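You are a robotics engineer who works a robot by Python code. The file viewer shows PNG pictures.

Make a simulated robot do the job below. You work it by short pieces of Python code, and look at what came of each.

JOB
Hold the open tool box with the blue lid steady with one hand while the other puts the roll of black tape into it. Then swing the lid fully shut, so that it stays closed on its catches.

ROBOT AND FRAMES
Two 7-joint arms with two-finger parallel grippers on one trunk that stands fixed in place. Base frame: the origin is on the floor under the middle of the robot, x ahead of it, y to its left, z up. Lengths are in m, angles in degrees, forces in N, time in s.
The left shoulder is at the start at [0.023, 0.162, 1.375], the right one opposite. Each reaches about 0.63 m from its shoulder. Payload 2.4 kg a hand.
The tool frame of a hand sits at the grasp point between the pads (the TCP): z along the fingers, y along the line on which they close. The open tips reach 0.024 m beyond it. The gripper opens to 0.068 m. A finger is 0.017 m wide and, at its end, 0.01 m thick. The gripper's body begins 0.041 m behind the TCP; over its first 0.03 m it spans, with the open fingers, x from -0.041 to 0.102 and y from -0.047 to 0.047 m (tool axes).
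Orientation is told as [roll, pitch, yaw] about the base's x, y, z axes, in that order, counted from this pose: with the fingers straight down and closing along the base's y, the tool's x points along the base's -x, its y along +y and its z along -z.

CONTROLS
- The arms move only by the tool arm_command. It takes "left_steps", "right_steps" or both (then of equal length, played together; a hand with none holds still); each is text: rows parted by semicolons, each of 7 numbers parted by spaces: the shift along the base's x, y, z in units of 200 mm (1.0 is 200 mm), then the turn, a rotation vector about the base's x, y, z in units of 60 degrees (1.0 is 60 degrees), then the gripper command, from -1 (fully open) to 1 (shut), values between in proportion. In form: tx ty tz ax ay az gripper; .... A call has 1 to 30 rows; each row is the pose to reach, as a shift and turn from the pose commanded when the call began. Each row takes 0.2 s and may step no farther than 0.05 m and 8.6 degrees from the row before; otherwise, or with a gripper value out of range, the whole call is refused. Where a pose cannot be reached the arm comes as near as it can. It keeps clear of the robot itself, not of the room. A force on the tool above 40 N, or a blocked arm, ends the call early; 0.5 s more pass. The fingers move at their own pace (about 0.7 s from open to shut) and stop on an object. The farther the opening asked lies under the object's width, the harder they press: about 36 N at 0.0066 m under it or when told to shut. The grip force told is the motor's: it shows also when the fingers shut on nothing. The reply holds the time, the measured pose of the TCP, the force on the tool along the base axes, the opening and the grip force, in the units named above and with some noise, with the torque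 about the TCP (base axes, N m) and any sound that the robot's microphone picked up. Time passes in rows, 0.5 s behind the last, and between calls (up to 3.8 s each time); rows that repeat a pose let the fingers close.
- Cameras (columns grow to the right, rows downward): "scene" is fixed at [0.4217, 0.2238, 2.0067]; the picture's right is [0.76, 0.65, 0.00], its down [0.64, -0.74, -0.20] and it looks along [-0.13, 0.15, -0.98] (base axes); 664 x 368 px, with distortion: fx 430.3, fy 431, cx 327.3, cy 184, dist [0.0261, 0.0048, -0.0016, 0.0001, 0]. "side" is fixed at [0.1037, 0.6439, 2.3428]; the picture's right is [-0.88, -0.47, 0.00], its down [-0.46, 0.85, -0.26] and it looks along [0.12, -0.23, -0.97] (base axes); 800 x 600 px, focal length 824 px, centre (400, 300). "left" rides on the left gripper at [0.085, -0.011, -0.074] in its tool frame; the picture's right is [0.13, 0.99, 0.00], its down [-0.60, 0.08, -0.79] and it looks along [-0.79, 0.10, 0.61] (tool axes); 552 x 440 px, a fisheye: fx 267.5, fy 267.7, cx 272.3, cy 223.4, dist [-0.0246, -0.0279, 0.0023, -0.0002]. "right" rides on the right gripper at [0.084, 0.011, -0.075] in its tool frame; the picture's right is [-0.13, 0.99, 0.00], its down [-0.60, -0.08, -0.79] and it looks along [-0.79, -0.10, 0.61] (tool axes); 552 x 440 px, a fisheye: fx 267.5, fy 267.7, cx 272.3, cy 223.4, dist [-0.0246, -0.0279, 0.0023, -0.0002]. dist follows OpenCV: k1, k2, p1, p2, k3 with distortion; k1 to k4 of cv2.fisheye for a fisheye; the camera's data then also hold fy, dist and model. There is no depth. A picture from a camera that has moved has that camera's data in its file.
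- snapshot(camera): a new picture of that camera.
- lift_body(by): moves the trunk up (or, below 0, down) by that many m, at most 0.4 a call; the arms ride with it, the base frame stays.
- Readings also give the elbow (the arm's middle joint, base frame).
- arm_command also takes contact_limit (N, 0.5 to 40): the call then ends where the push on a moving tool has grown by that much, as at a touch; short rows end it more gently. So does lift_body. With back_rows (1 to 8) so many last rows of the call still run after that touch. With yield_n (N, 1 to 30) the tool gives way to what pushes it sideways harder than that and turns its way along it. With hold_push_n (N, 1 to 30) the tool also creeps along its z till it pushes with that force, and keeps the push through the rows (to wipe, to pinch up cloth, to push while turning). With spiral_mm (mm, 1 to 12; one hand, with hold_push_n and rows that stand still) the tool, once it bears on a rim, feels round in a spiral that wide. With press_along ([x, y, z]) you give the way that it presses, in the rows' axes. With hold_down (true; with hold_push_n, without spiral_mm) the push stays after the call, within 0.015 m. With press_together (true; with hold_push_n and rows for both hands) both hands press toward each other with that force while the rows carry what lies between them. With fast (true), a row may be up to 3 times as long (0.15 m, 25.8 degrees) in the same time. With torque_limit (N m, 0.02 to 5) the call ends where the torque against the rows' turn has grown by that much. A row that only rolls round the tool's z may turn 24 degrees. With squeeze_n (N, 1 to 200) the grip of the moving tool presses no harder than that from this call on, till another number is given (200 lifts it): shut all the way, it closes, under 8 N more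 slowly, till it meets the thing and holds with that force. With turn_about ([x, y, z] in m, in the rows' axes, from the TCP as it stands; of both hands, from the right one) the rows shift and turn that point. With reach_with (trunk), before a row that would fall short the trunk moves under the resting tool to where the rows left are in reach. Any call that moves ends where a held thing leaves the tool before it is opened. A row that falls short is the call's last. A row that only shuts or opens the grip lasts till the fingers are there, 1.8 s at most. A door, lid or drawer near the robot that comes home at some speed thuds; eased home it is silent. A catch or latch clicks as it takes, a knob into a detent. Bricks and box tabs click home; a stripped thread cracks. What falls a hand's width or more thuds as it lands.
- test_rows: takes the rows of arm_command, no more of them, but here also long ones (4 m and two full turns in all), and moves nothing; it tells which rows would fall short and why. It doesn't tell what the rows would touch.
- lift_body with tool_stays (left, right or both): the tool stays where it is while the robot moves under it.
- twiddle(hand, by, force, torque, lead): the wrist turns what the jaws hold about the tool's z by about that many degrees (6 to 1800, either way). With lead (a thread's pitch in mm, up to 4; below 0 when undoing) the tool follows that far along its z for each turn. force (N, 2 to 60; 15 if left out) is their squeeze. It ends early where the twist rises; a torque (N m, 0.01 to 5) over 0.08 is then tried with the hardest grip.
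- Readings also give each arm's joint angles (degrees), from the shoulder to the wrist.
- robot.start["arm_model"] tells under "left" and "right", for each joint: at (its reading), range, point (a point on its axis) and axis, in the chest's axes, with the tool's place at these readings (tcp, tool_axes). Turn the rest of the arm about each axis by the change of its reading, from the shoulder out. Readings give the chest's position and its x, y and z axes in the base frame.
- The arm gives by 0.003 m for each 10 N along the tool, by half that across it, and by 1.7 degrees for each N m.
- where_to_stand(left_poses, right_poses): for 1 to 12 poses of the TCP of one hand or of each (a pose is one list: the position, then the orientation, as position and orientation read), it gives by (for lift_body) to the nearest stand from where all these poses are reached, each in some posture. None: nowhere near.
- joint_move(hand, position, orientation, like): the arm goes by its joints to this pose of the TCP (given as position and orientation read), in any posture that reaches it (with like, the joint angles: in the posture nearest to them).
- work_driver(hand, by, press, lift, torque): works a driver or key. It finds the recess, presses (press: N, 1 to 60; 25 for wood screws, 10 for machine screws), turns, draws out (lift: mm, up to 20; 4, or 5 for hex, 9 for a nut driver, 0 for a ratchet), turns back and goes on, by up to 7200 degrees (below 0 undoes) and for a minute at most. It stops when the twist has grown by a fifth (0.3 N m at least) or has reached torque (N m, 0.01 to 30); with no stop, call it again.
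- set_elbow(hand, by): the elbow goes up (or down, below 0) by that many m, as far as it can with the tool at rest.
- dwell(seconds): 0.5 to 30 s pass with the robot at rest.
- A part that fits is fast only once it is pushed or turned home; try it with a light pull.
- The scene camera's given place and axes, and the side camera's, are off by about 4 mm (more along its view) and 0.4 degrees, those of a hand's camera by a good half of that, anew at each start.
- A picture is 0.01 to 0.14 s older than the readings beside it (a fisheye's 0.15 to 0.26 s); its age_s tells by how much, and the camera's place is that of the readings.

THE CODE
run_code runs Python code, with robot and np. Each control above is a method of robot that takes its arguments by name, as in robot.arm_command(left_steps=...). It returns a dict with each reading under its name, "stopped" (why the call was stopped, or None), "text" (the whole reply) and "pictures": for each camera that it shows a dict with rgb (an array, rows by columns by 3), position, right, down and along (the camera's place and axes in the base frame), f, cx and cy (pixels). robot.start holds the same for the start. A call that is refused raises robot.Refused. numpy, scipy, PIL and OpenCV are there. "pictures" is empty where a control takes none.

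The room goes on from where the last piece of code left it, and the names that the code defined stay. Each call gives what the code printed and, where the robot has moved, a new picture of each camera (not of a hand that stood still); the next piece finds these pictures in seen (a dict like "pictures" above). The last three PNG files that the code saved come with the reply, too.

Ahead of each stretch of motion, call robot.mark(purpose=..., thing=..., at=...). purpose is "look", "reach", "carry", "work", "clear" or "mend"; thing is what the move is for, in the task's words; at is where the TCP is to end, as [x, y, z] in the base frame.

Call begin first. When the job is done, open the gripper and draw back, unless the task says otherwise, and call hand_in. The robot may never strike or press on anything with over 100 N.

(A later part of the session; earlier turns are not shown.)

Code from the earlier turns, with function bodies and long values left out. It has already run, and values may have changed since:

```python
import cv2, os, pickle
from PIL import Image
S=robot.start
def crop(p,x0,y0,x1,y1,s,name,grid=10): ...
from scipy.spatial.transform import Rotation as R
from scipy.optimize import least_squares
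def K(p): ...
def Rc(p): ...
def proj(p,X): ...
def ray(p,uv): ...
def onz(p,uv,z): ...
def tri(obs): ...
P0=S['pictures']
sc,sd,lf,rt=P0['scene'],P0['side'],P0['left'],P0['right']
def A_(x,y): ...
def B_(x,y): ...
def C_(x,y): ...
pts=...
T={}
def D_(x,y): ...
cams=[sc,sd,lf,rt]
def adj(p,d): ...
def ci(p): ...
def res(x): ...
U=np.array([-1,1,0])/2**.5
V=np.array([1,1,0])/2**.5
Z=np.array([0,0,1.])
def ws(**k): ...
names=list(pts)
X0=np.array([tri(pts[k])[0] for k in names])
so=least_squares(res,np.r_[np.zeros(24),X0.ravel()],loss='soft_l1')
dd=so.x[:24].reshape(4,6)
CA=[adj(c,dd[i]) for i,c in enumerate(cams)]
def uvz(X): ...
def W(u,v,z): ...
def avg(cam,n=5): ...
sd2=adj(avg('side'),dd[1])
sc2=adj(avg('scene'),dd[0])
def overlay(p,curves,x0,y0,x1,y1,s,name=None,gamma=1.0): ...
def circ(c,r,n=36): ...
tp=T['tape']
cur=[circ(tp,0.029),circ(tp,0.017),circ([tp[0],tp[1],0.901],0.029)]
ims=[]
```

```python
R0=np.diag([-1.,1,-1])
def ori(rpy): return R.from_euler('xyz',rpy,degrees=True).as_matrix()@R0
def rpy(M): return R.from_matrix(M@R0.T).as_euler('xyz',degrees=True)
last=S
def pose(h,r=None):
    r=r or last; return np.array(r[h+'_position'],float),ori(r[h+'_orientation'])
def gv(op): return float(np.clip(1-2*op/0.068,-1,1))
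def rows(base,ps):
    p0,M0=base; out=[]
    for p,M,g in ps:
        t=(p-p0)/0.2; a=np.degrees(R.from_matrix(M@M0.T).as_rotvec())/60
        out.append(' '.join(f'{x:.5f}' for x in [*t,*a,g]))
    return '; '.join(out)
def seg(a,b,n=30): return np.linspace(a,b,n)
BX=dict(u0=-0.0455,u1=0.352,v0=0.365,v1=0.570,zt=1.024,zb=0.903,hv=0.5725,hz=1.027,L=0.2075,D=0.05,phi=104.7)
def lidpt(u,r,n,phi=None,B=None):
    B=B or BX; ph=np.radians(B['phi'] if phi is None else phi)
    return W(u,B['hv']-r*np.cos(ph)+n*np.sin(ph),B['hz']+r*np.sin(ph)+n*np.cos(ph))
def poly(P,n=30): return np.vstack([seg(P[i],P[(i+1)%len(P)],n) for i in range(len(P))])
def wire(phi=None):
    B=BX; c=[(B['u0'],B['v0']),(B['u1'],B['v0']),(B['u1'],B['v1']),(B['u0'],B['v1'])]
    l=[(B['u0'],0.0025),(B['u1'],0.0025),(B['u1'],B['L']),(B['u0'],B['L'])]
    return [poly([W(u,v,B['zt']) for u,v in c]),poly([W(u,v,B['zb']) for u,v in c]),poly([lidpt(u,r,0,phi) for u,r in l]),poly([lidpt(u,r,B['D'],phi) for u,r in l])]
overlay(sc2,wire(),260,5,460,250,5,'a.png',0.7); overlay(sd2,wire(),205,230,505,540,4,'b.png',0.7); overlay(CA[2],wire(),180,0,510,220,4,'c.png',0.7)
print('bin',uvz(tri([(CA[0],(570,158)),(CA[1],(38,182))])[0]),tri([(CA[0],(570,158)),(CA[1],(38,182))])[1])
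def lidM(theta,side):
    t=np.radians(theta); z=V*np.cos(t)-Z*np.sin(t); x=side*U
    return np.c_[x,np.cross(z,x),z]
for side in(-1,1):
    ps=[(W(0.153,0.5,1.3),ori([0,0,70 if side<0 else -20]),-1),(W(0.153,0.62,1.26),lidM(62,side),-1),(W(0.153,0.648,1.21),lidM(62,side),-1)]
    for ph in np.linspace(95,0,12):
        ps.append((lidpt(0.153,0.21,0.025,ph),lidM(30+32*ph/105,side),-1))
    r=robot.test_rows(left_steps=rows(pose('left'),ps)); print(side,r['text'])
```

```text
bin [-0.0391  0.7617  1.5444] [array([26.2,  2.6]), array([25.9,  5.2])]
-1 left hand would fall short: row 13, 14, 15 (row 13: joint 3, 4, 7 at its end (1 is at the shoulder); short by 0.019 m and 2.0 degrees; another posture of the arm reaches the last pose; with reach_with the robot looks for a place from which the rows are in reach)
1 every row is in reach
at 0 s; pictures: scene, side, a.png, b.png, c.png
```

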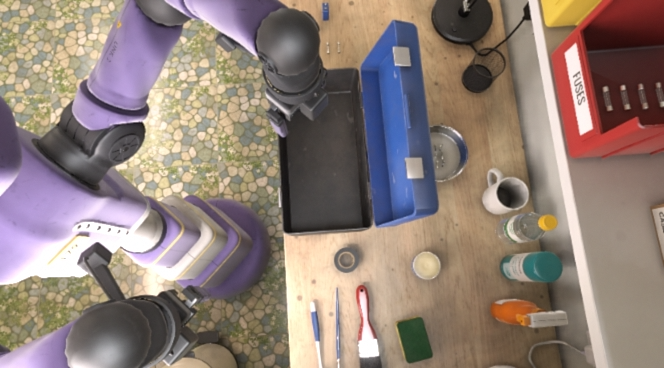

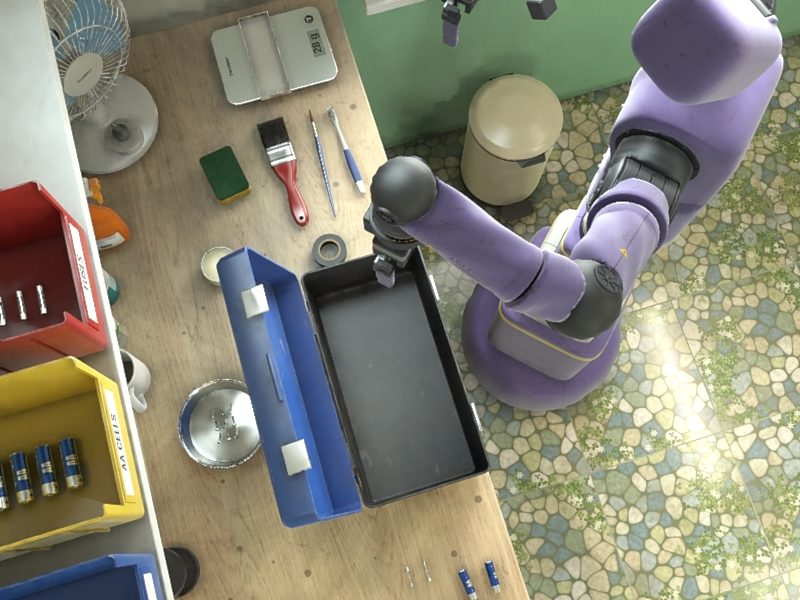

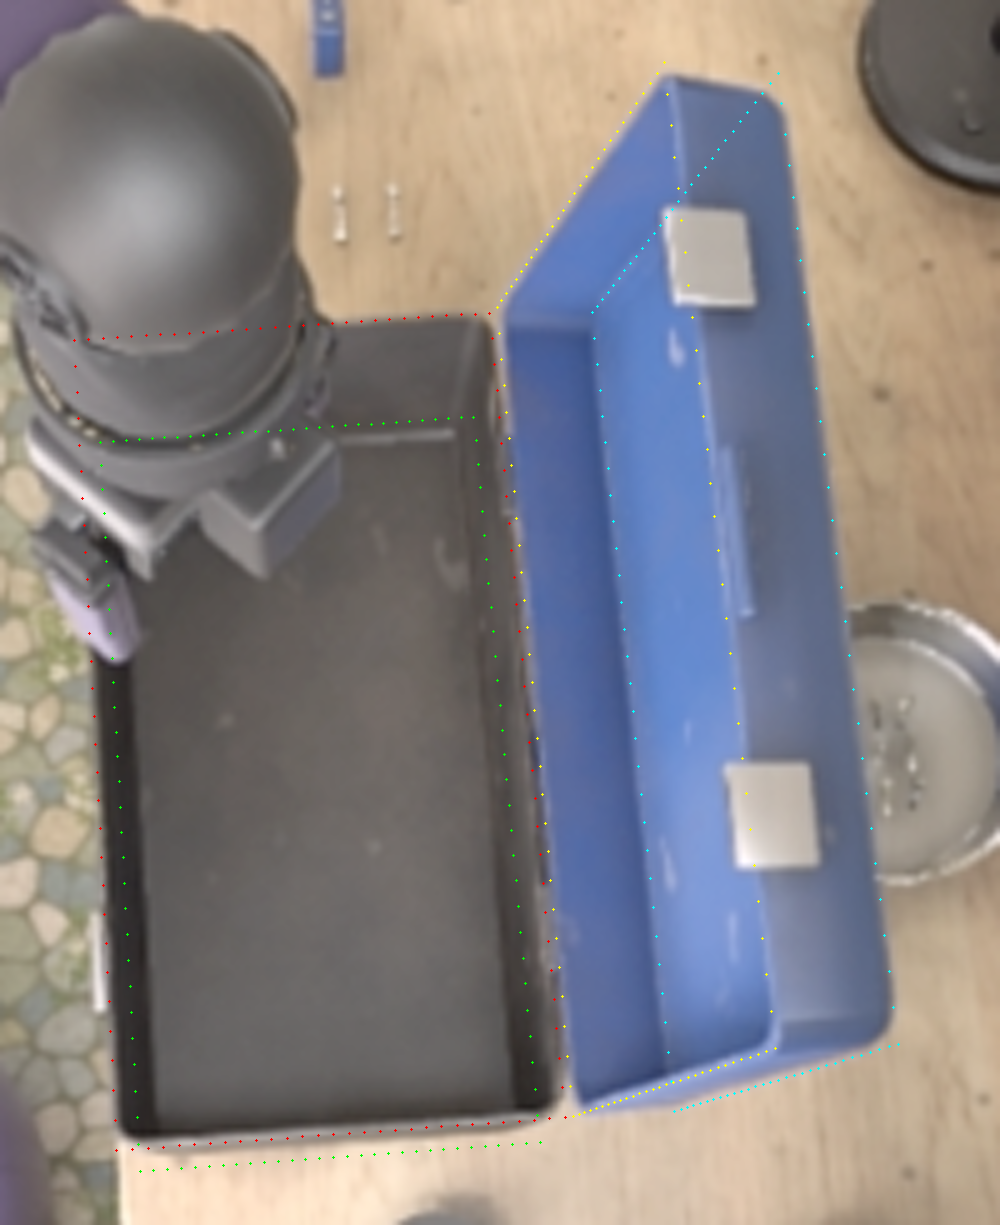

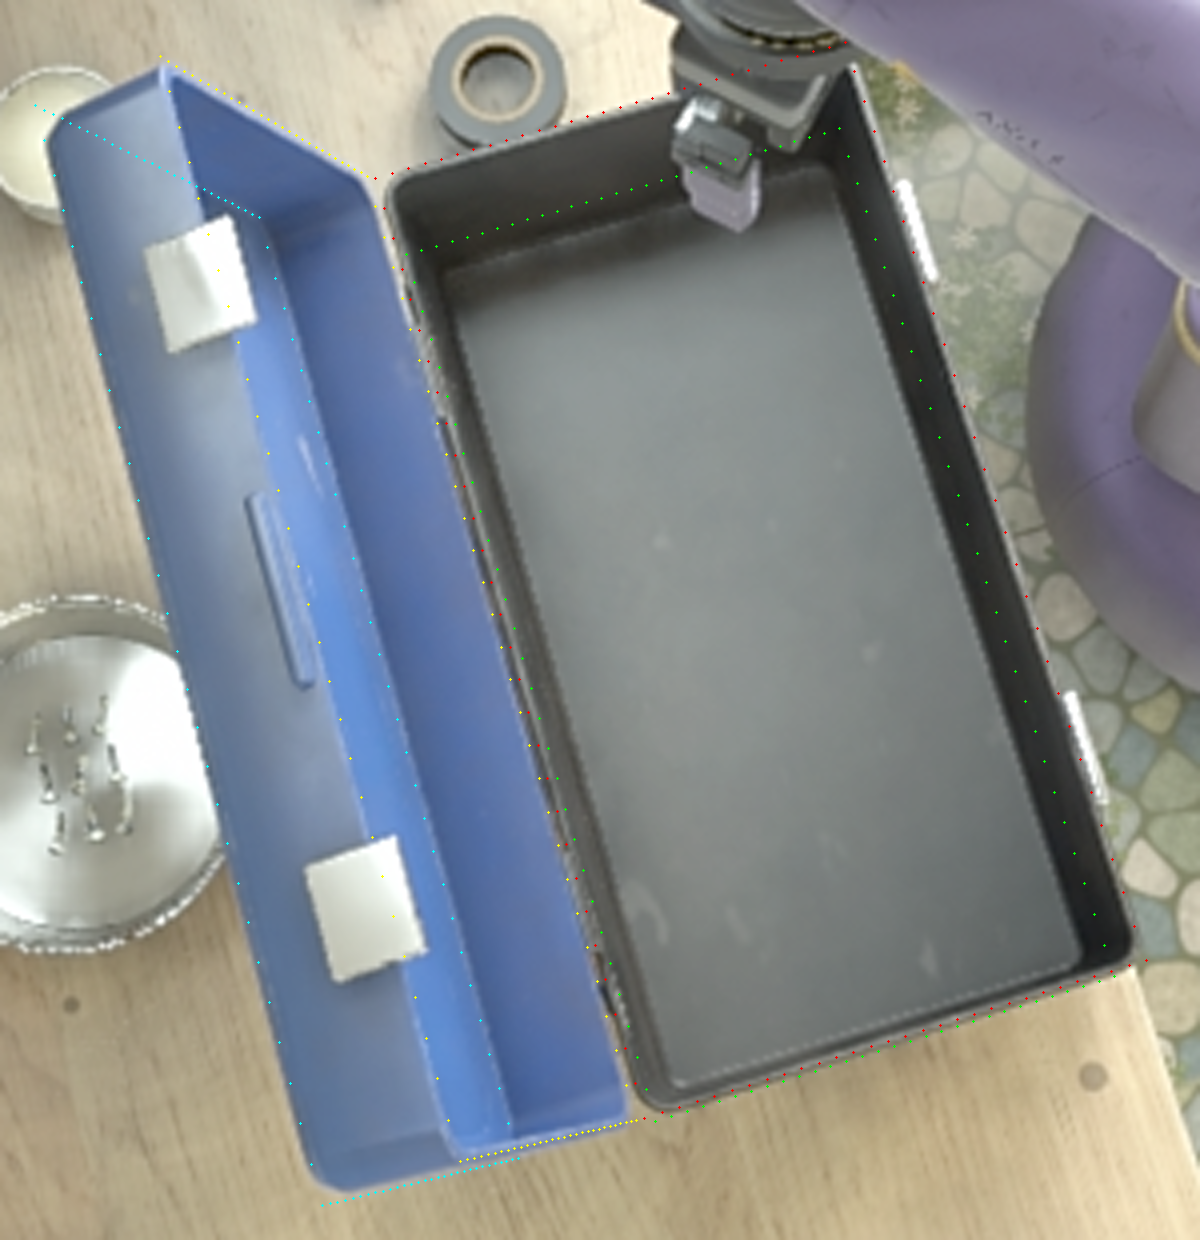

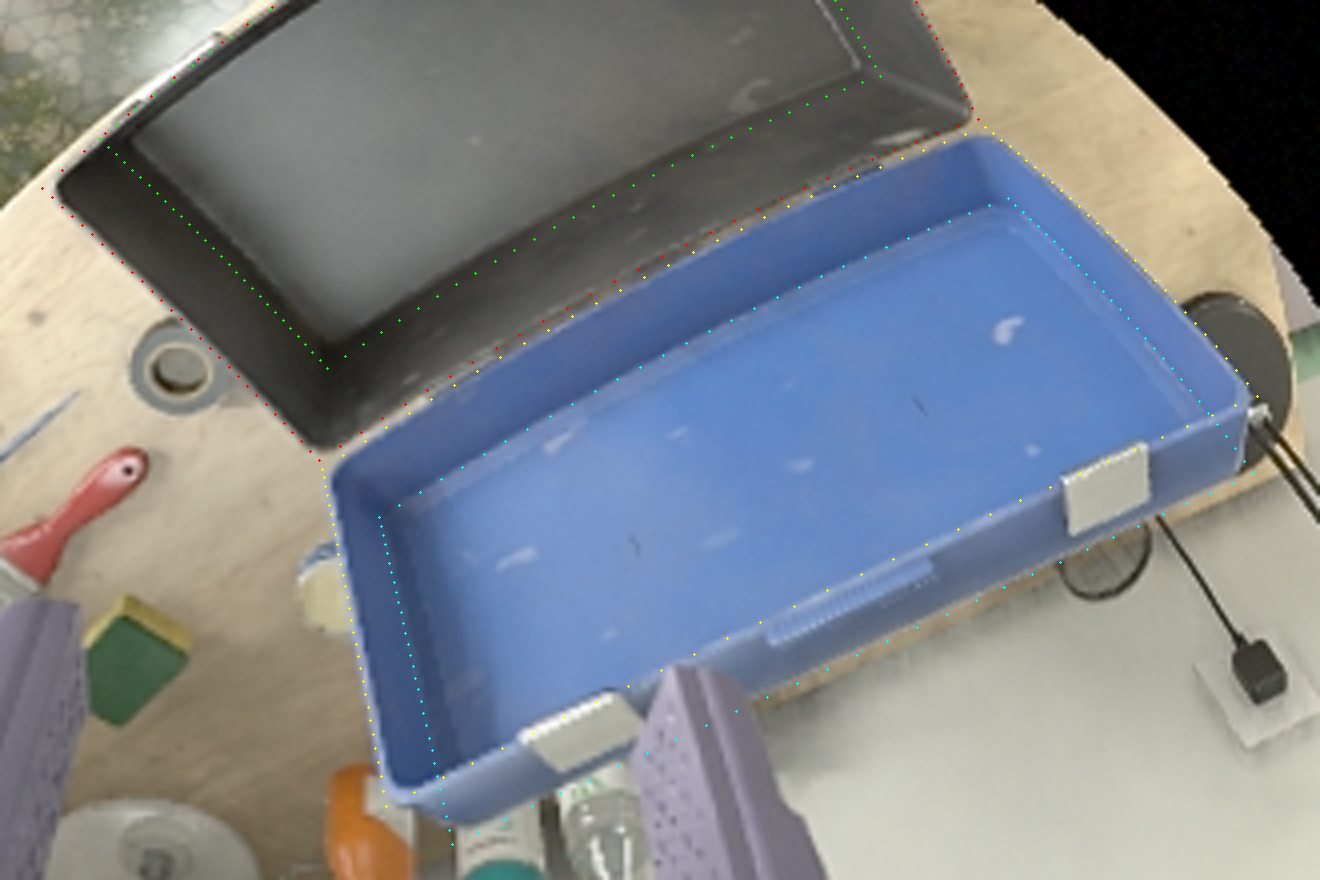

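```python
X,e=tri([(CA[0],(578,90)),(CA[1],(84,273))]); print('bin label',uvz(X),e)
for by in(0.12,0.16,0.2):
    for pit in(0,-10):
        M=ori([0,pit,45])
        ps=[(W(-0.10,0.48,1.15+by),M,0),(W(-0.132,0.508,1.03+by),M,0),(W(-0.132,0.508,0.931+by),M,0)]
        print('L',by,pit,robot.test_rows(left_steps=rows(pose('left'),ps))['text'])
    for th in(40,50):
        M=ori([0,-(90-th),45]); t=np.radians(th)
        p=W(-0.043,0.367+0.03*np.cos(t)+0.016*np.sin(t),1.024-0.03*np.sin(t)+0.016*np.cos(t)+by)
        ps=[(p-0.07*M[:,2],M,0),(p,M,0)]
        print('R',by,th,robot.test_rows(right_steps=rows(pose('right'),ps))['text'])
```

```text
bin label [0.0512 0.7665 1.528 ] [array([-1.4, -0.2]), array([-1.5, -0.3])]
L 0.12 0 left hand would fall short: row 2, 3 (row 2: joint 1, 2 at its end (1 is at the shoulder); short by 0.05 m and 0.0 degrees; the last pose is in reach with the trunk moved by -0.05 m; with reach_with the robot looks for a place from which the rows are in reach)
L 0.12 -10 left hand would fall short: row 2, 3 (row 2: joint 1, 2 at its end (1 is at the shoulder); short by 0.028 m and 0.0 degrees; another posture of the arm reaches the last pose; with reach_with the robot looks for a place from which the rows are in reach)
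R 0.12 40 every row is in reach
R 0.12 50 every row is in reach
L 0.16 0 left hand would fall short: row 2, 3 (row 2: joint 1, 2 at its end (1 is at the shoulder); short by 0.032 m and 0.0 degrees; another posture of the arm reaches the last pose; with reach_with the robot looks for a place from which the rows are in reach)
L 0.16 -10 left hand would fall short: row 2, 3 (row 2: joint 1, 2 at its end (1 is at the shoulder); short by 0.005 m and 0.0 degrees; another posture of the arm reaches the last pose; with reach_with the robot looks for a place from which the rows are in reach)
R 0.16 40 every row is in reach
R 0.16 50 every row is in reach
L 0.2 0 left hand would fall short: row 2, 3 (row 2: joint 1, 2 at its end (1 is at the shoulder); short by 0.017 m and 0.0 degrees; another posture of the arm reaches the last pose; with reach_with the robot looks for a place from which the rows are in reach)
L 0.2 -10 left hand would fall short: row 3 (row 3: joint 1, 2 at its end (1 is at the shoulder); short by 0.062 m and 0.0 degrees; another posture of the arm reaches the last pose; with reach_with the robot looks for a place from which the rows are in reach)
R 0.2 40 every row is in reach
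R 0.2 50 every row is in reach
at 0 s; pictures: scene, side
```

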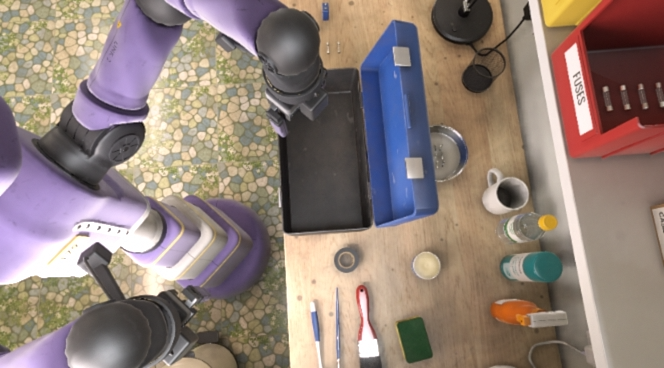

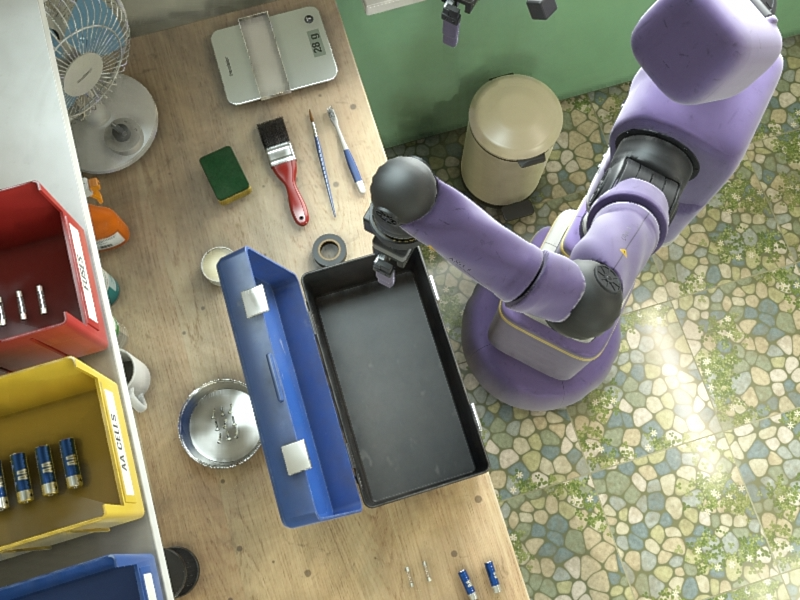

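```python
AM=S['arm_model']
def chest(r=None,dz=0):
    r=r or last; return np.array(r['chest position'])+[0,0,dz],np.array(r['chest axes']).T
def fk(h,q,ch):
    m=AM[h]; Rr=np.eye(3); t=np.zeros(3); P=[]
    for i in range(7):
        a=np.array(m['axis'][i]);a=a/np.linalg.norm(a); p=np.array(m['point'][i]); P.append(Rr@p+t)
        Ri=R.from_rotvec(a*np.radians(q[i]-m['at'][i])).as_matrix()
        t=Rr@(p-Ri@p)+t; Rr=Rr@Ri
    c,C=ch
    return c+C@(Rr@np.array(m['tcp'])+t),C@Rr@np.array(m['tool_axes']).T,c+np.array(P)@C.T
for h in('left','right'):
    p,M,P=fk(h,S[h+'_joint angles'],chest()); print(p,rpy(M),P[3])
def ik(h,p,M,q0,ch,w=2e-5):
    lo,hi=np.array(AM[h]['range']).T; q0=np.clip(q0,lo+.01,hi-.01)
    def f(q):
        a,B,_=fk(h,q,ch); return np.r_[a-p,0.2*R.from_matrix(B@M.T).as_rotvec(),w*(q-q0)]
    s=least_squares(f,q0,bounds=(lo,hi),x_scale=50,max_nfev=60); return s.x,np.linalg.norm(s.fun[:6])
rng=np.random.default_rng(0)
Mg=ori([0,-10,45]); pg=W(-0.132,0.506,0.931)
lo,hi=np.array(AM['left']['range']).T
for i in range(24):
    q,e=ik('left',pg,Mg,rng.uniform(lo,hi),chest(dz=-0.16))
    if e<1e-3: print(q.round(0),uvz(fk('left',q,chest(dz=-0.16))[2][3]))
print('lid end')
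for i in range(24):
    q,e=ik('left',lidpt(0.153,0.21,0.025,0),lidM(30,1),rng.uniform(lo,hi),chest())
    if e<1e-3: print(q.round(0),uvz(fk('left',q,chest())[2][3]))
```

```text
[0.2411 0.3691 1.4429] [ 0.1731 -0.2027  0.1585] [0.0384 0.3551 1.5173]
[0.3176 0.0595 1.4533] [ 0.0125 -0.1789 -0.0759] [ 0.2094 -0.1046  1.5148]
[  97.   27. -147.   55.  122.  -47.   62.] [0.0095 0.3548 1.2146]
[  96.   -4.  145.   55. -136.  -43.   14.] [-0.0734  0.2995  1.2148]
[ 82. -14. 107.  55. -95. -60.   4.] [-0.0916  0.2718  1.1697]
[  92.   -9.  131.   55. -119.  -48.    8.] [-0.0837  0.2878  1.2005]
[  65.   36.  -68.   55. -119.   78. -117.] [0.0478 0.3516 1.1316]
[  79.   37. -101.   55.  -97.   66. -113.] [0.0427 0.3607 1.168 ]
[  92.   32. -132.   55.  -73.   54. -114.] [0.024  0.3596 1.2008]
[  62.  -13.   63.   55.  122.   80. -171.] [-0.0748  0.263   1.1115]
[ 55.  30. -42.  55.  41. -87.  56.] [0.0399 0.3362 1.1023]
[ 48.  10.   5.  55.  -3. -94.  34.] [-0.006   0.2952  1.0722]
[  86.   35. -116.   55.   94.  -60.   67.] [0.0354 0.3615 1.1843]
[  80.   37. -104.   55.  -95.   65. -113.] [0.0416 0.361  1.1709]
[ 48.  10.   3.  55.  -1. -94.  35.] [-0.0036  0.297   1.0724]
lid end
[170.  99. 108. 125. -35. -89.  55.] [0.2656 0.2929 1.3119]
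[ 140.  103.  141.  125.  142.   85. -130.] [0.2818 0.2727 1.3081]
[-55.  13.  19. 125. -39. -36. -12.] [0.2679 0.0501 1.2232]
[ -32.  -23.   48.  125. -156.   28.   75.] [0.1212 0.0019 1.1721]
[-62.  50.  -1. 125. -46. -64.  26.] [0.3159 0.1728 1.2792]
[ -36.  -19.   44.  125. -164.   26.   86.] [0.1407 0.0006 1.1761]
[ 10.  81. -94. 125. -34. -91.  58.] [0.2576 0.3013 1.3131]
[170.  99. 108. 125. -35. -89.  55.] [0.2656 0.2929 1.3118]
[  30.   81. -116.  125.  -32.  -93.   61.] [0.2482 0.31   1.3141]
[170.  99. 108. 125. -35. -89.  55.] [0.2656 0.2929 1.3118]
[  27.   81. -113.  125.  -32.  -93.   61.] [0.2498 0.3086 1.314 ]
[ 135.  104.  147.  125.  141.   84. -132.] [0.286  0.2664 1.3068]
[-56.  16.  17. 125. 140.  38. 172.] [0.2754 0.058  1.2278]
[-47.  -5.  30. 125. 164.  26. 131.] [0.2069 0.0116 1.1952]
[  57.   76. -147.  125.  -28.  -97.   68.] [0.2251 0.3273 1.3152]
[ -21.   80.  -61.  125.  144.   88. -126.] [0.2704 0.2875 1.311 ]
[  49.  -19.  137.  125. -140.   83.  -10.] [-0.0574  0.2037  1.2056]
[  8.  81. -92. 125. -34. -91.  58.] [0.2584 0.3006 1.313 ]
at 0 s; pictures: none, as the robot has not moved
```

```python
BY=-0.17
pre=pg-0.09*Mg[:,2]-BY*Z
qg,e=ik('left',pre,Mg,np.array([80,38,-75,62,65,-90,58.]),chest()); print(qg,e,pre)
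q0=np.array(S['left_joint angles'])
for s in np.linspace(0,1,11):
    p,M,P=fk('left',q0+(qg-q0)*s,chest()); print(uvz(p),rpy(M).round(0),uvz(P[5]),uvz(P[3]))
```

```text
[ 77.6016  43.2952 -72.1342  71.8433  68.6935 -92.0237  70.907 ] 5.125231168848629e-06 [0.4401 0.2534 1.1896]
[0.0905 0.4315 1.4429] [ 0. -0.  0.] [0.0905 0.4308 1.6088] [0.224  0.2782 1.5173]
[0.1229 0.4533 1.4093] [-4. -2. 13.] [0.1348 0.4555 1.5748] [0.2461 0.2843 1.4866]
[0.1415 0.4702 1.3673] [-8. -0. 24.] [0.1627 0.4771 1.5317] [0.2586 0.2925 1.4531]
[0.1443 0.4828 1.3213] [-10.   2.  33.] [0.1718 0.4958 1.4844] [0.2611 0.3028 1.4192]
[0.131  0.4918 1.2762] [-11.   6.  39.] [0.1615 0.511  1.4382] [0.2535 0.3149 1.3875]
[0.1035 0.4975 1.2364] [-11.   8.  43.] [0.1335 0.5215 1.3979] [0.2365 0.3279 1.3604]
[0.065  0.5001 1.2051] [-9.  9. 46.] [0.0911 0.5259 1.367 ] [0.2115 0.3409 1.3397]
[0.019  0.5002 1.1843] [-6.  8. 47.] [0.0385 0.5228 1.3475] [0.1802 0.3526 1.3268]
[-0.031   0.4983  1.1747] [-4.  5. 47.] [-0.0192  0.5111  1.3398] [0.1446 0.3617 1.3223]
[-0.082   0.4949  1.1766] [-2. -1. 46.] [-0.0774  0.4905  1.3425] [0.1068 0.367  1.3264]
[-0.132   0.4904  1.1896] [  0. -10.  45.] [-0.132   0.4616  1.3531] [0.0689 0.3673 1.3382]
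at 0 s; pictures: none, as the robot has not moved
```

```python
def show(r,hs=('left','right')):
    global last
    last=r
    print('stopped:',r['stopped'],'t',r['time_s'])
    for h in hs:
        print(h,'uvz',uvz(r[h+'_position']),'rpy',r[h+'_orientation'],'F(uvz)',uvz(r[h+'_force']).round(1),'open',r[h+'_opening'],'grip',r[h+'_grasp_force'],'q',r[h+'_joint angles'],'elbow',uvz(r[h+'_elbow']))
    print('chest',r['chest position'],[l for l in r['text'].split('\n') if not l.startswith(('left_','right_','chest','trunk','time_s'))])
pre=W(-0.132,0.482,1.26)
qg,e=ik('left',pre,Mg,np.array([82,42,-72,70,68,-100,68.]),chest()); print(qg,e)
robot.mark(purpose='reach',thing='roll of black tape',at=pg.tolist())
r=robot.joint_move(hand='left',position=pre.tolist(),orientation=[0,-10,45],like=qg.tolist()); show(r)
if r['stopped'] is None and np.linalg.norm(pose('left')[0]-pre)<0.01:
    r=robot.lift_body(by=BY); show(r)
```

```text
[  85.5969   43.0118  -68.5933   73.9748   71.2982 -103.0944   71.5138] 1.5687013143293658e-06
stopped: None t 3.4
left uvz [-0.1329  0.4818  1.2604] rpy [0.1, -9.8, 45.1] F(uvz) [ 0.1 -0.6  0.3] open 0.0678 grip 0.0 q [85.4, 44.1, -68.1, 77.1, 71.7, -104.0, 73.5] elbow [0.0703 0.369  1.3673]
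right uvz [-0.1838  0.2741  1.4525] rpy [-0.1, 0.1, 0.0] F(uvz) [ 0.8  0.1 -0.6] open 0.0681 grip 0.1 q [127.2, -8.1, -81.6, 46.8, -63.6, 115.3, -116.4] elbow [-0.2208  0.0735  1.5145]
chest [0.0098, 0.0028, 1.3741] []
stopped: None t 6.0
left uvz [-0.131   0.482   1.0914] rpy [0.0, -9.9, 45.2] F(uvz) [ 0.4 -0.6  0.2] open 0.0678 grip 0.0 q [74.3, 40.1, -44.5, 81.8, 57.5, -116.0, 70.2] elbow [0.0559 0.3749 1.1578]
right uvz [-0.1848  0.2719  1.2827] rpy [-0.1, 0.1, 0.0] F(uvz) [-0.3 -1.   0.3] open 0.0681 grip 0.0 q [129.1, -6.0, -78.9, 52.7, -63.6, 115.4, -111.7] elbow [-0.2341  0.076   1.3436]
chest [0.0211, 0.0019, 1.2055] []
at 6 s; pictures: scene, right, left, side
```

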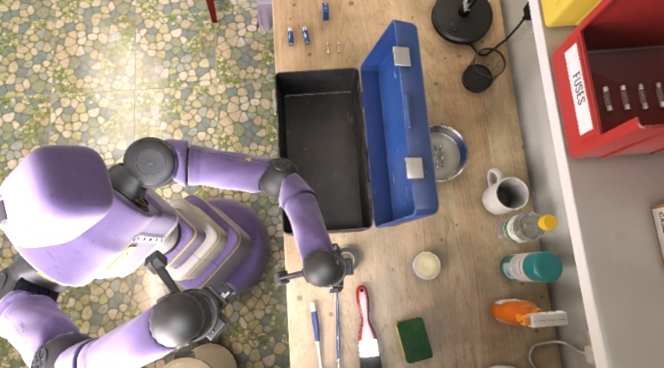

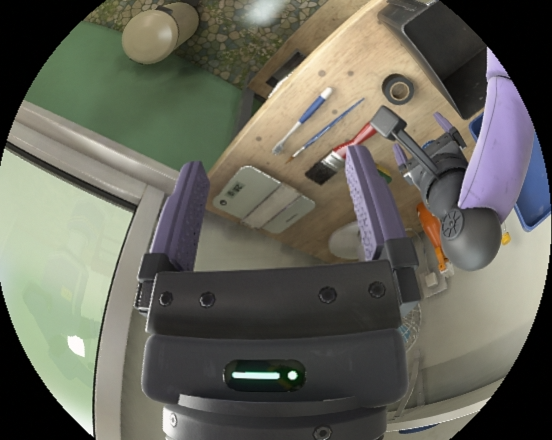

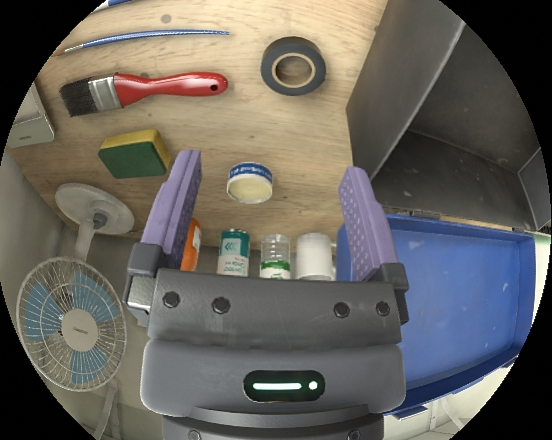

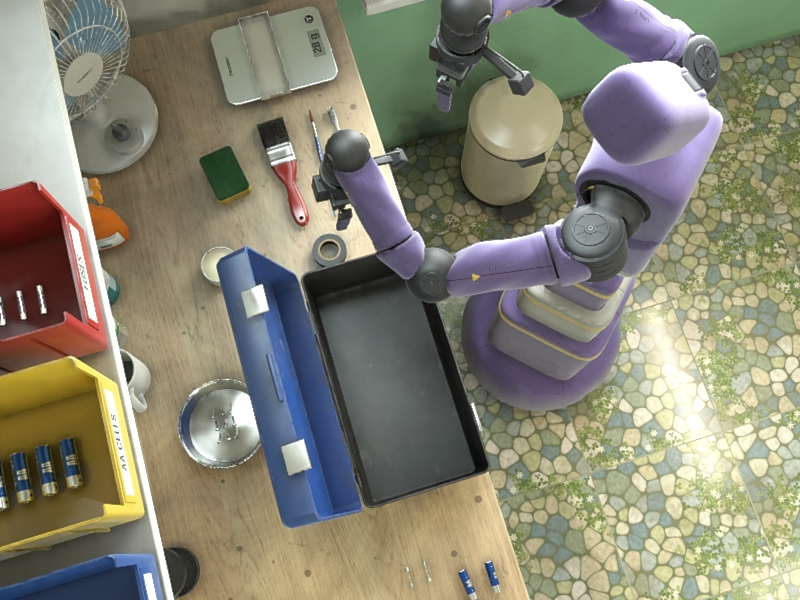

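```python
# carry the camera corrections along with the hands
def hadj(p,i):
    p0=cams[i]; A=Rc(p).T@Rc(p0); return adj(p,np.r_[A@dd[i][:3],A@dd[i][3:]])
L1=seen['left']; R1=seen['right']; SC1=seen['scene']; SD1=seen['side']
cur=[circ(tp,0.031),circ(tp,0.0165),circ([tp[0],tp[1],0.902],0.031)]
ims=[]
for p in(L1,hadj(L1,2),R1,hadj(R1,3)):
    c=proj(p,tp)[0].astype(int); ims.append(overlay(p,cur,c[0]-42,c[1]-42,c[0]+42,c[1]+42,6))
Image.fromarray(np.vstack([np.hstack(ims[:2]),np.hstack(ims[2:])])).save('a.png')
overlay(hadj(L1,2),wire(),300,0,552,440,3,'b.png',0.7)
overlay(hadj(R1,3),wire(),360,0,510,130,7,'c.png',0.7)
print(robot.test_rows(left_steps=rows(pose('left'),[(pg-0.06*Mg[:,2],Mg,0),(pg,Mg,0)]))['text'])
```

```text
every row is in reach
at 6 s; pictures: scene, side, a.png, b.png, c.png
```

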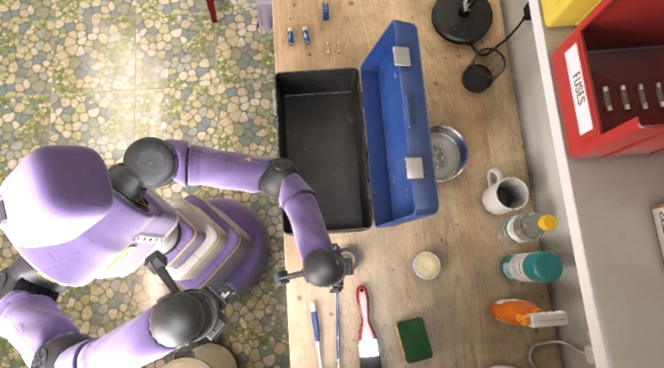

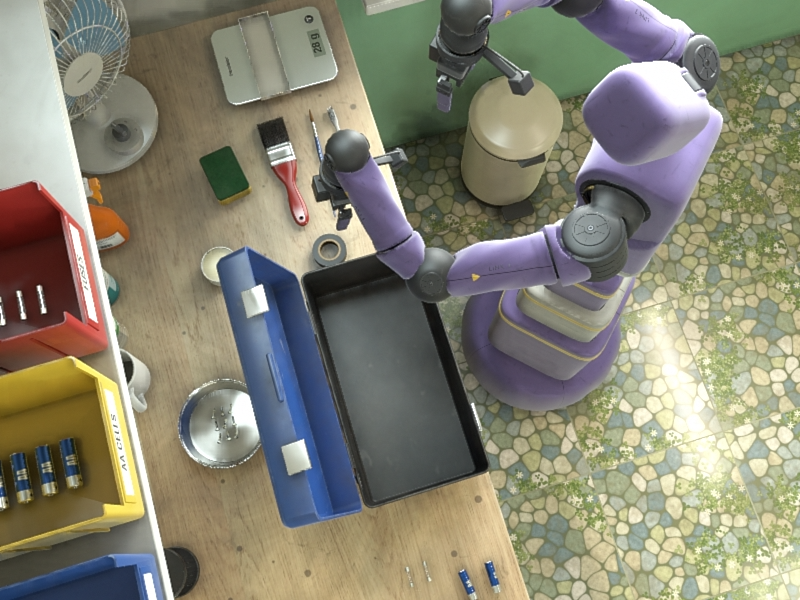

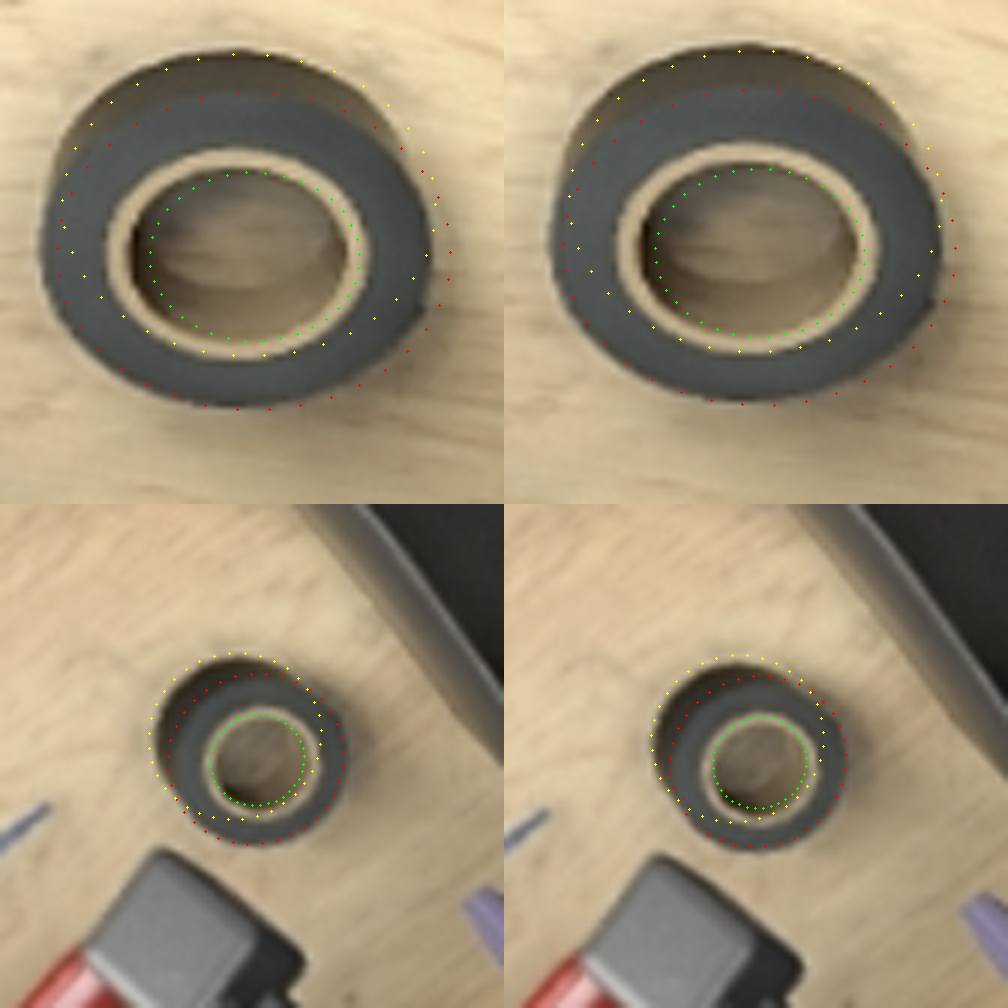

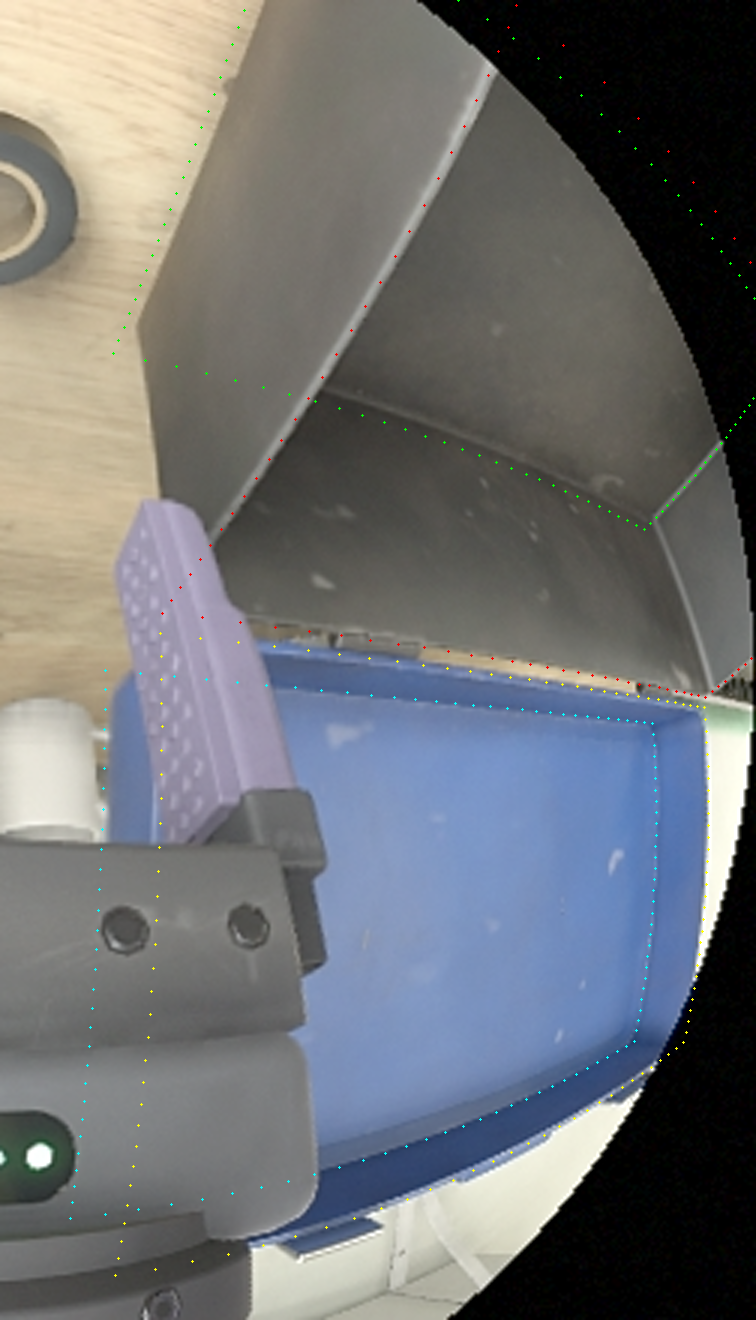

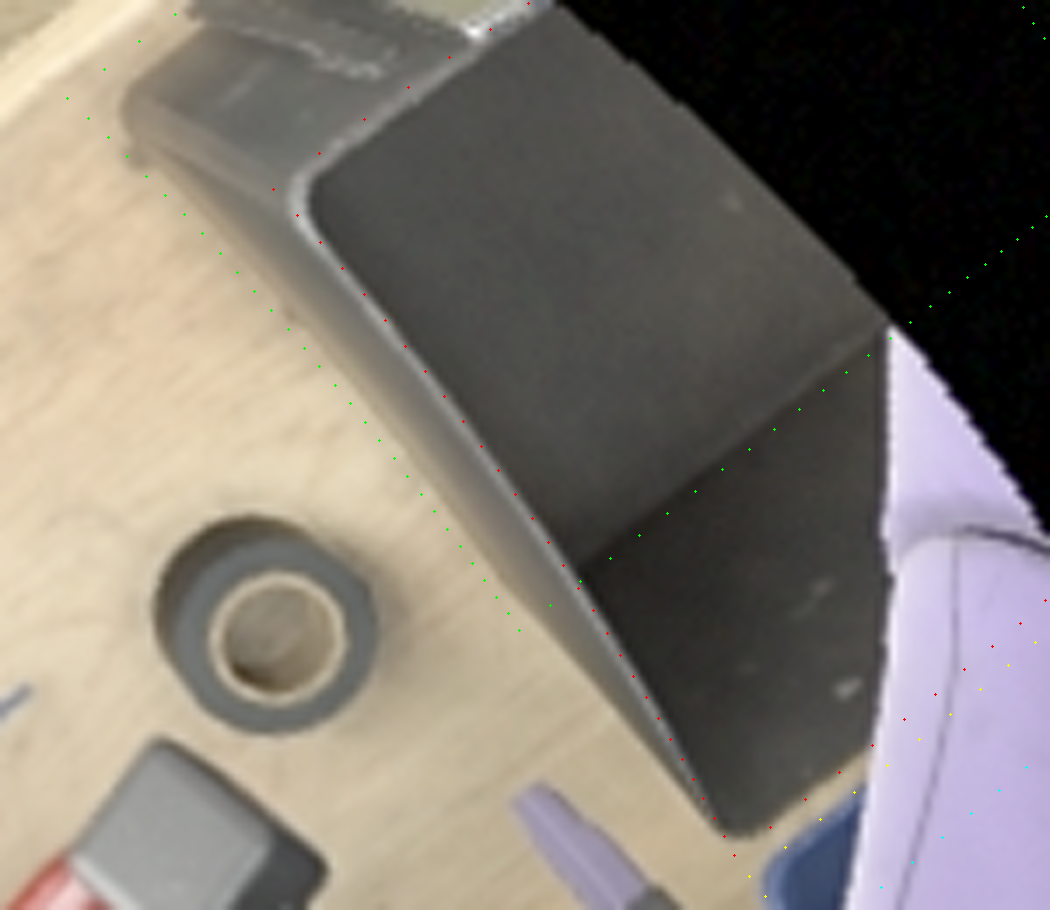

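```python
from scipy.interpolate import PchipInterpolator, CubicSpline
from scipy.spatial.transform import Slerp
def path(keys,n=None,step=0.035,ang=6.5,ease=True):
    """keys: (p,M,g) from the start pose on; gives evenly flowing rows"""
    P=np.array([k[0] for k in keys]); Rs=R.from_matrix([k[1] for k in keys]); G=np.array([k[2] for k in keys],float)
    d=np.maximum(np.linalg.norm(np.diff(P,axis=0),axis=1)/step,np.degrees((Rs[1:]*Rs[:-1].inv()).magnitude())/ang)
    s=np.r_[0,np.cumsum(np.maximum(d,1e-3))]
    n=n or int(np.ceil(s[-1]))+(1 if ease else 0)
    w=np.ones(n)
    if ease and n>2: w[0]=w[-1]=0.5
    t=np.minimum(np.cumsum(w)/w.sum()*s[-1],s[-1])
    Pp=PchipInterpolator(s,P)(t); Mm=Slerp(s,Rs)(t).as_matrix(); g=np.interp(t,s,G)
    return list(zip(Pp,Mm,g))
pg=W(-0.1342,0.505,0.931)
b=pose('left'); p1=pg+0.028*Z
ps=path([(*b,-1),(p1,Mg,gv(0.036))])
r=robot.arm_command(left_steps=rows(b,ps)); show(r,['left'])
L2=r['pictures'].get('left') or robot.snapshot(camera='left')['pictures']['left']
tp=W(-0.1106,0.508,0.9197)
overlay(hadj(L2,2),[circ(tp,0.031),circ(tp,0.0165),circ([tp[0],tp[1],0.902],0.031)],180,30,420,250,4,'a.png')
```

```text
stopped: None t 8.1
left uvz [-0.136   0.5054  0.9562] rpy [0.0, -10.0, 44.7] F(uvz) [-0.4  0.1  0.3] open 0.0361 grip 0.0 q [63.7, 39.8, -56.2, 69.1, 54.8, -90.0, 66.2] elbow [0.0608 0.3625 1.1175]
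chest [0.0214, 0.002, 1.2051] ["left joints allow a turn about the tool's z of: [240.0, -160.0]"]
at 8 s; pictures: scene, left, side, a.png
```

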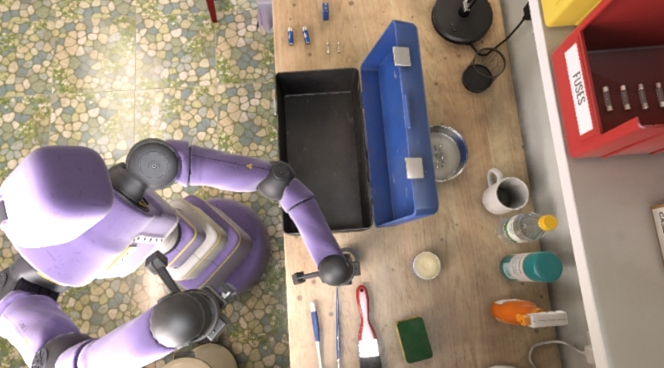

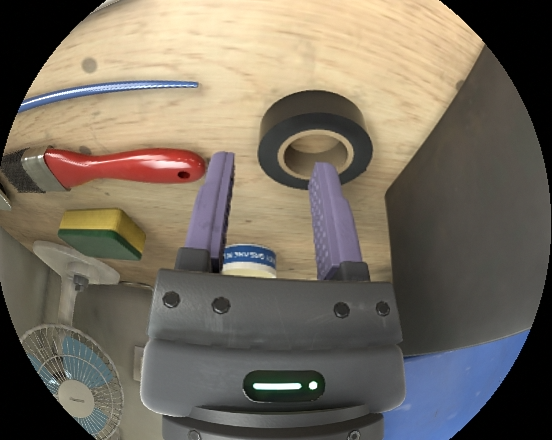

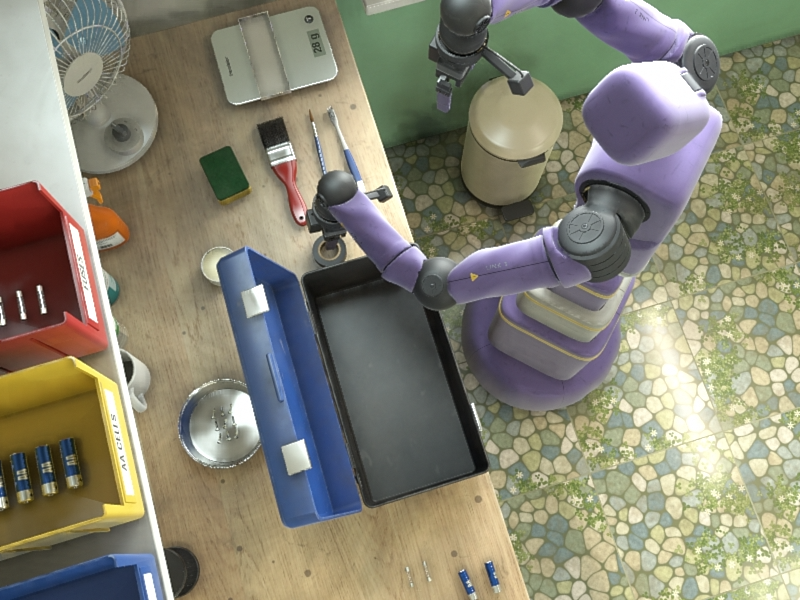

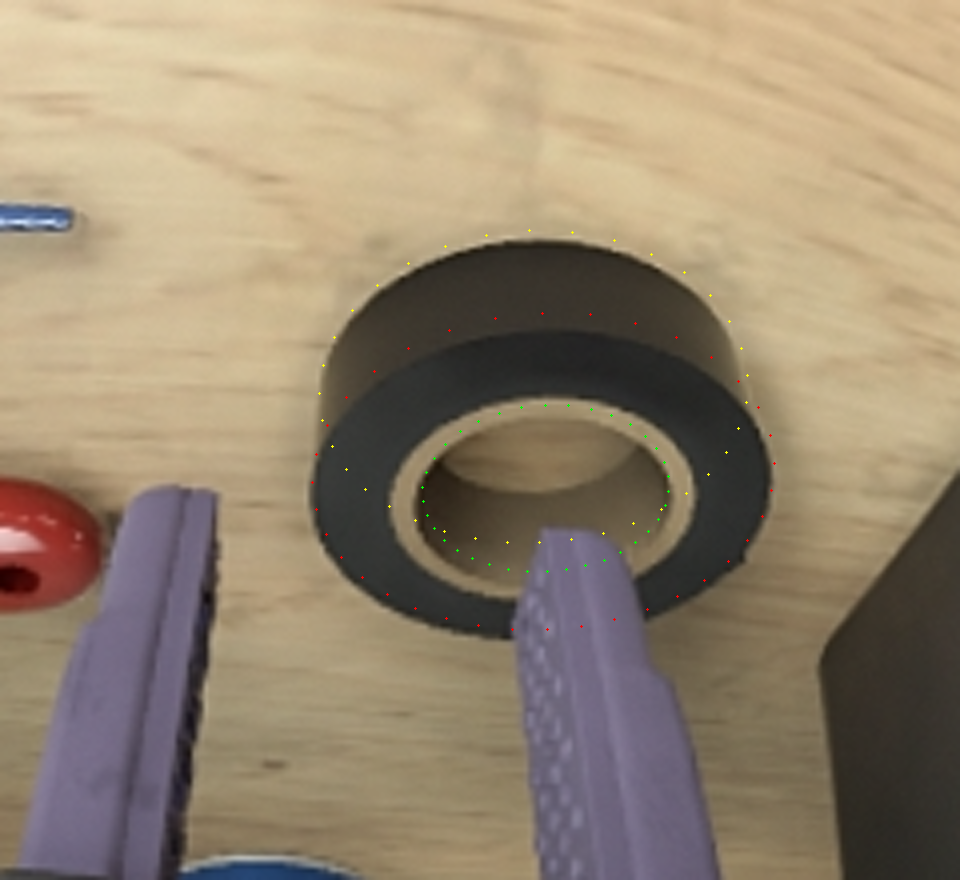

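```python
b=pose('left'); pg=W(-0.1346,0.506,0.932); g0=gv(0.036)
ps=[(b[0]+(pg-b[0])*f,b[1],g0) for f in(0.35,0.75,1.0)]+[(pg,b[1],1.0)]
r=robot.arm_command(left_steps=rows(b,ps),squeeze_n=25); show(r,['left'])
```

```text
stopped: None t 10.5
left uvz [-0.1341  0.5066  0.9343] rpy [0.0, -10.1, 44.7] F(uvz) [-1.   1.1  0.1] open 0.0144 grip 21.1 q [61.2, 38.8, -56.5, 66.5, 53.5, -86.2, 65.4] elbow [0.0611 0.3543 1.1067]
chest [0.0214, 0.0019, 1.2051] ["left joints allow a turn about the tool's z of: [240.0, -160.0]"]
at 11 s; pictures: scene, left, side
```

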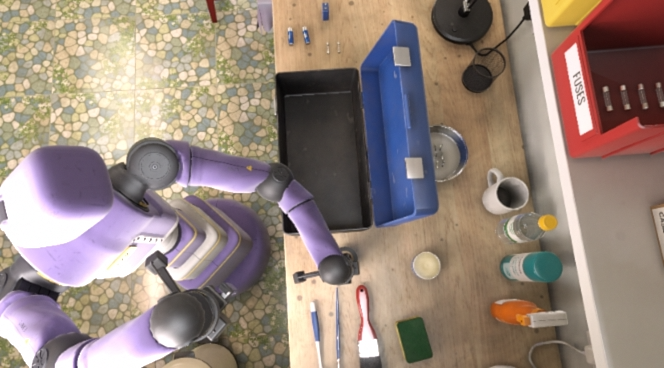

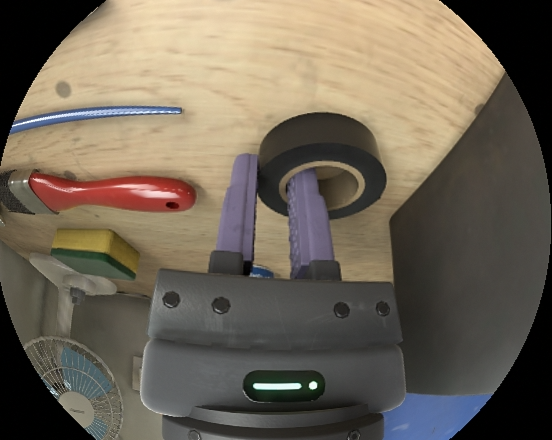

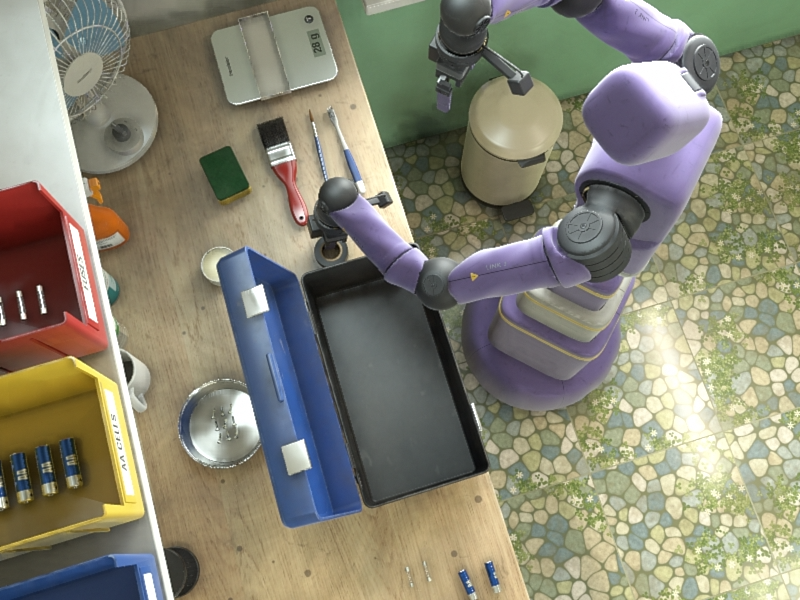

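```python
bl=pose('left'); br=pose('right')
def yawM(M,a): return R.from_euler('z',a,degrees=True).as_matrix()@M
Ml=bl[1]; zg=bl[0][2]
kl=[(*bl,1),(W(-0.132,0.503,1.03),yawM(Ml,-5),1),(W(-0.09,0.49,1.095),yawM(Ml,-22),1),(W(0.04,0.472,1.11),yawM(Ml,-55),1),(W(0.16,0.46,1.105),yawM(Ml,-89.7),1)]
psl=path(kl,step=0.035,ang=7); print(len(psl))
Mh=ori([0,-40,45]); ph=W(-0.045,0.399,1.017)
kr=[(*br,-1),(W(-0.10,0.31,1.16),ori([0,-24,28]),-0.4),(ph-0.055*Mh[:,2],Mh,gv(0.036))]
psr=path(kr,step=0.03,ang=6); print(len(psr))
N=len(psl)+2
psr=[(*br,-1)]*(N-len(psr))+psr; psl=psl+[psl[-1]]*2
for a,c in zip(psl,psr):
    wl=a[0]-0.166*a[1][:,2]; wr=c[0]-0.166*c[1][:,2]; cl=a[0]+a[1]@[0.09,0,-0.08]
    A=np.vstack([seg(a[0],wl,8),cl]); Bq=seg(c[0],wr,8)
    print(uvz(a[0]),uvz(c[0]),np.linalg.norm(A[:,None]-Bq[None],axis=2).min().round(3))
pl=W(0.16,0.46,zg+0.005)
print(robot.test_rows(left_steps=rows(bl,psl+[psl[-1],(pl,psl[-1][1],1)]),right_steps=rows(br,psr+[(ph,Mh,0)]*2))['text'])
```

```text
16
12
[-0.1343  0.5061  0.9534] [-0.1838  0.2724  1.283 ] 0.268
[-0.1339  0.505   0.9893] [-0.1838  0.2724  1.283 ] 0.247
[-0.1325  0.5035  1.0219] [-0.1838  0.2724  1.283 ] 0.231
[-0.1254  0.5003  1.0538] [-0.1838  0.2724  1.283 ] 0.219
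[-0.1058  0.4943  1.0837] [-0.1838  0.2724  1.283 ] 0.214
[-0.0841  0.4886  1.0967] [-0.1838  0.2724  1.283 ] 0.221
[-0.0594  0.484   1.1019] [-0.1771  0.2736  1.2745] 0.228
[-0.0311  0.4801  1.1058] [-0.1636  0.2766  1.257 ] 0.235
[-0.0016  0.4766  1.1085] [-0.1501  0.2807  1.2388] 0.244
[0.0271 0.4735 1.1098] [-0.1368  0.2859  1.22  ] 0.251
[0.053  0.4705 1.11  ] [-0.1238  0.2924  1.2006] 0.255
[0.0779 0.4677 1.1099] [-0.1115  0.3004  1.1807] 0.257
[0.1022 0.4652 1.1094] [-0.1001  0.3099  1.1603] 0.259
[0.1258 0.4629 1.1083] [-0.0889  0.3206  1.1392] 0.259
[0.1488 0.4609 1.1064] [-0.077   0.3321  1.1172] 0.26
[0.16  0.46  1.105] [-0.0645  0.3443  1.0944] 0.253
[0.16  0.46  1.105] [-0.0516  0.3571  1.071 ] 0.238
[0.16  0.46  1.105] [-0.045   0.3636  1.0591] 0.231
every row is in reach
at 11 s; pictures: scene, side
```

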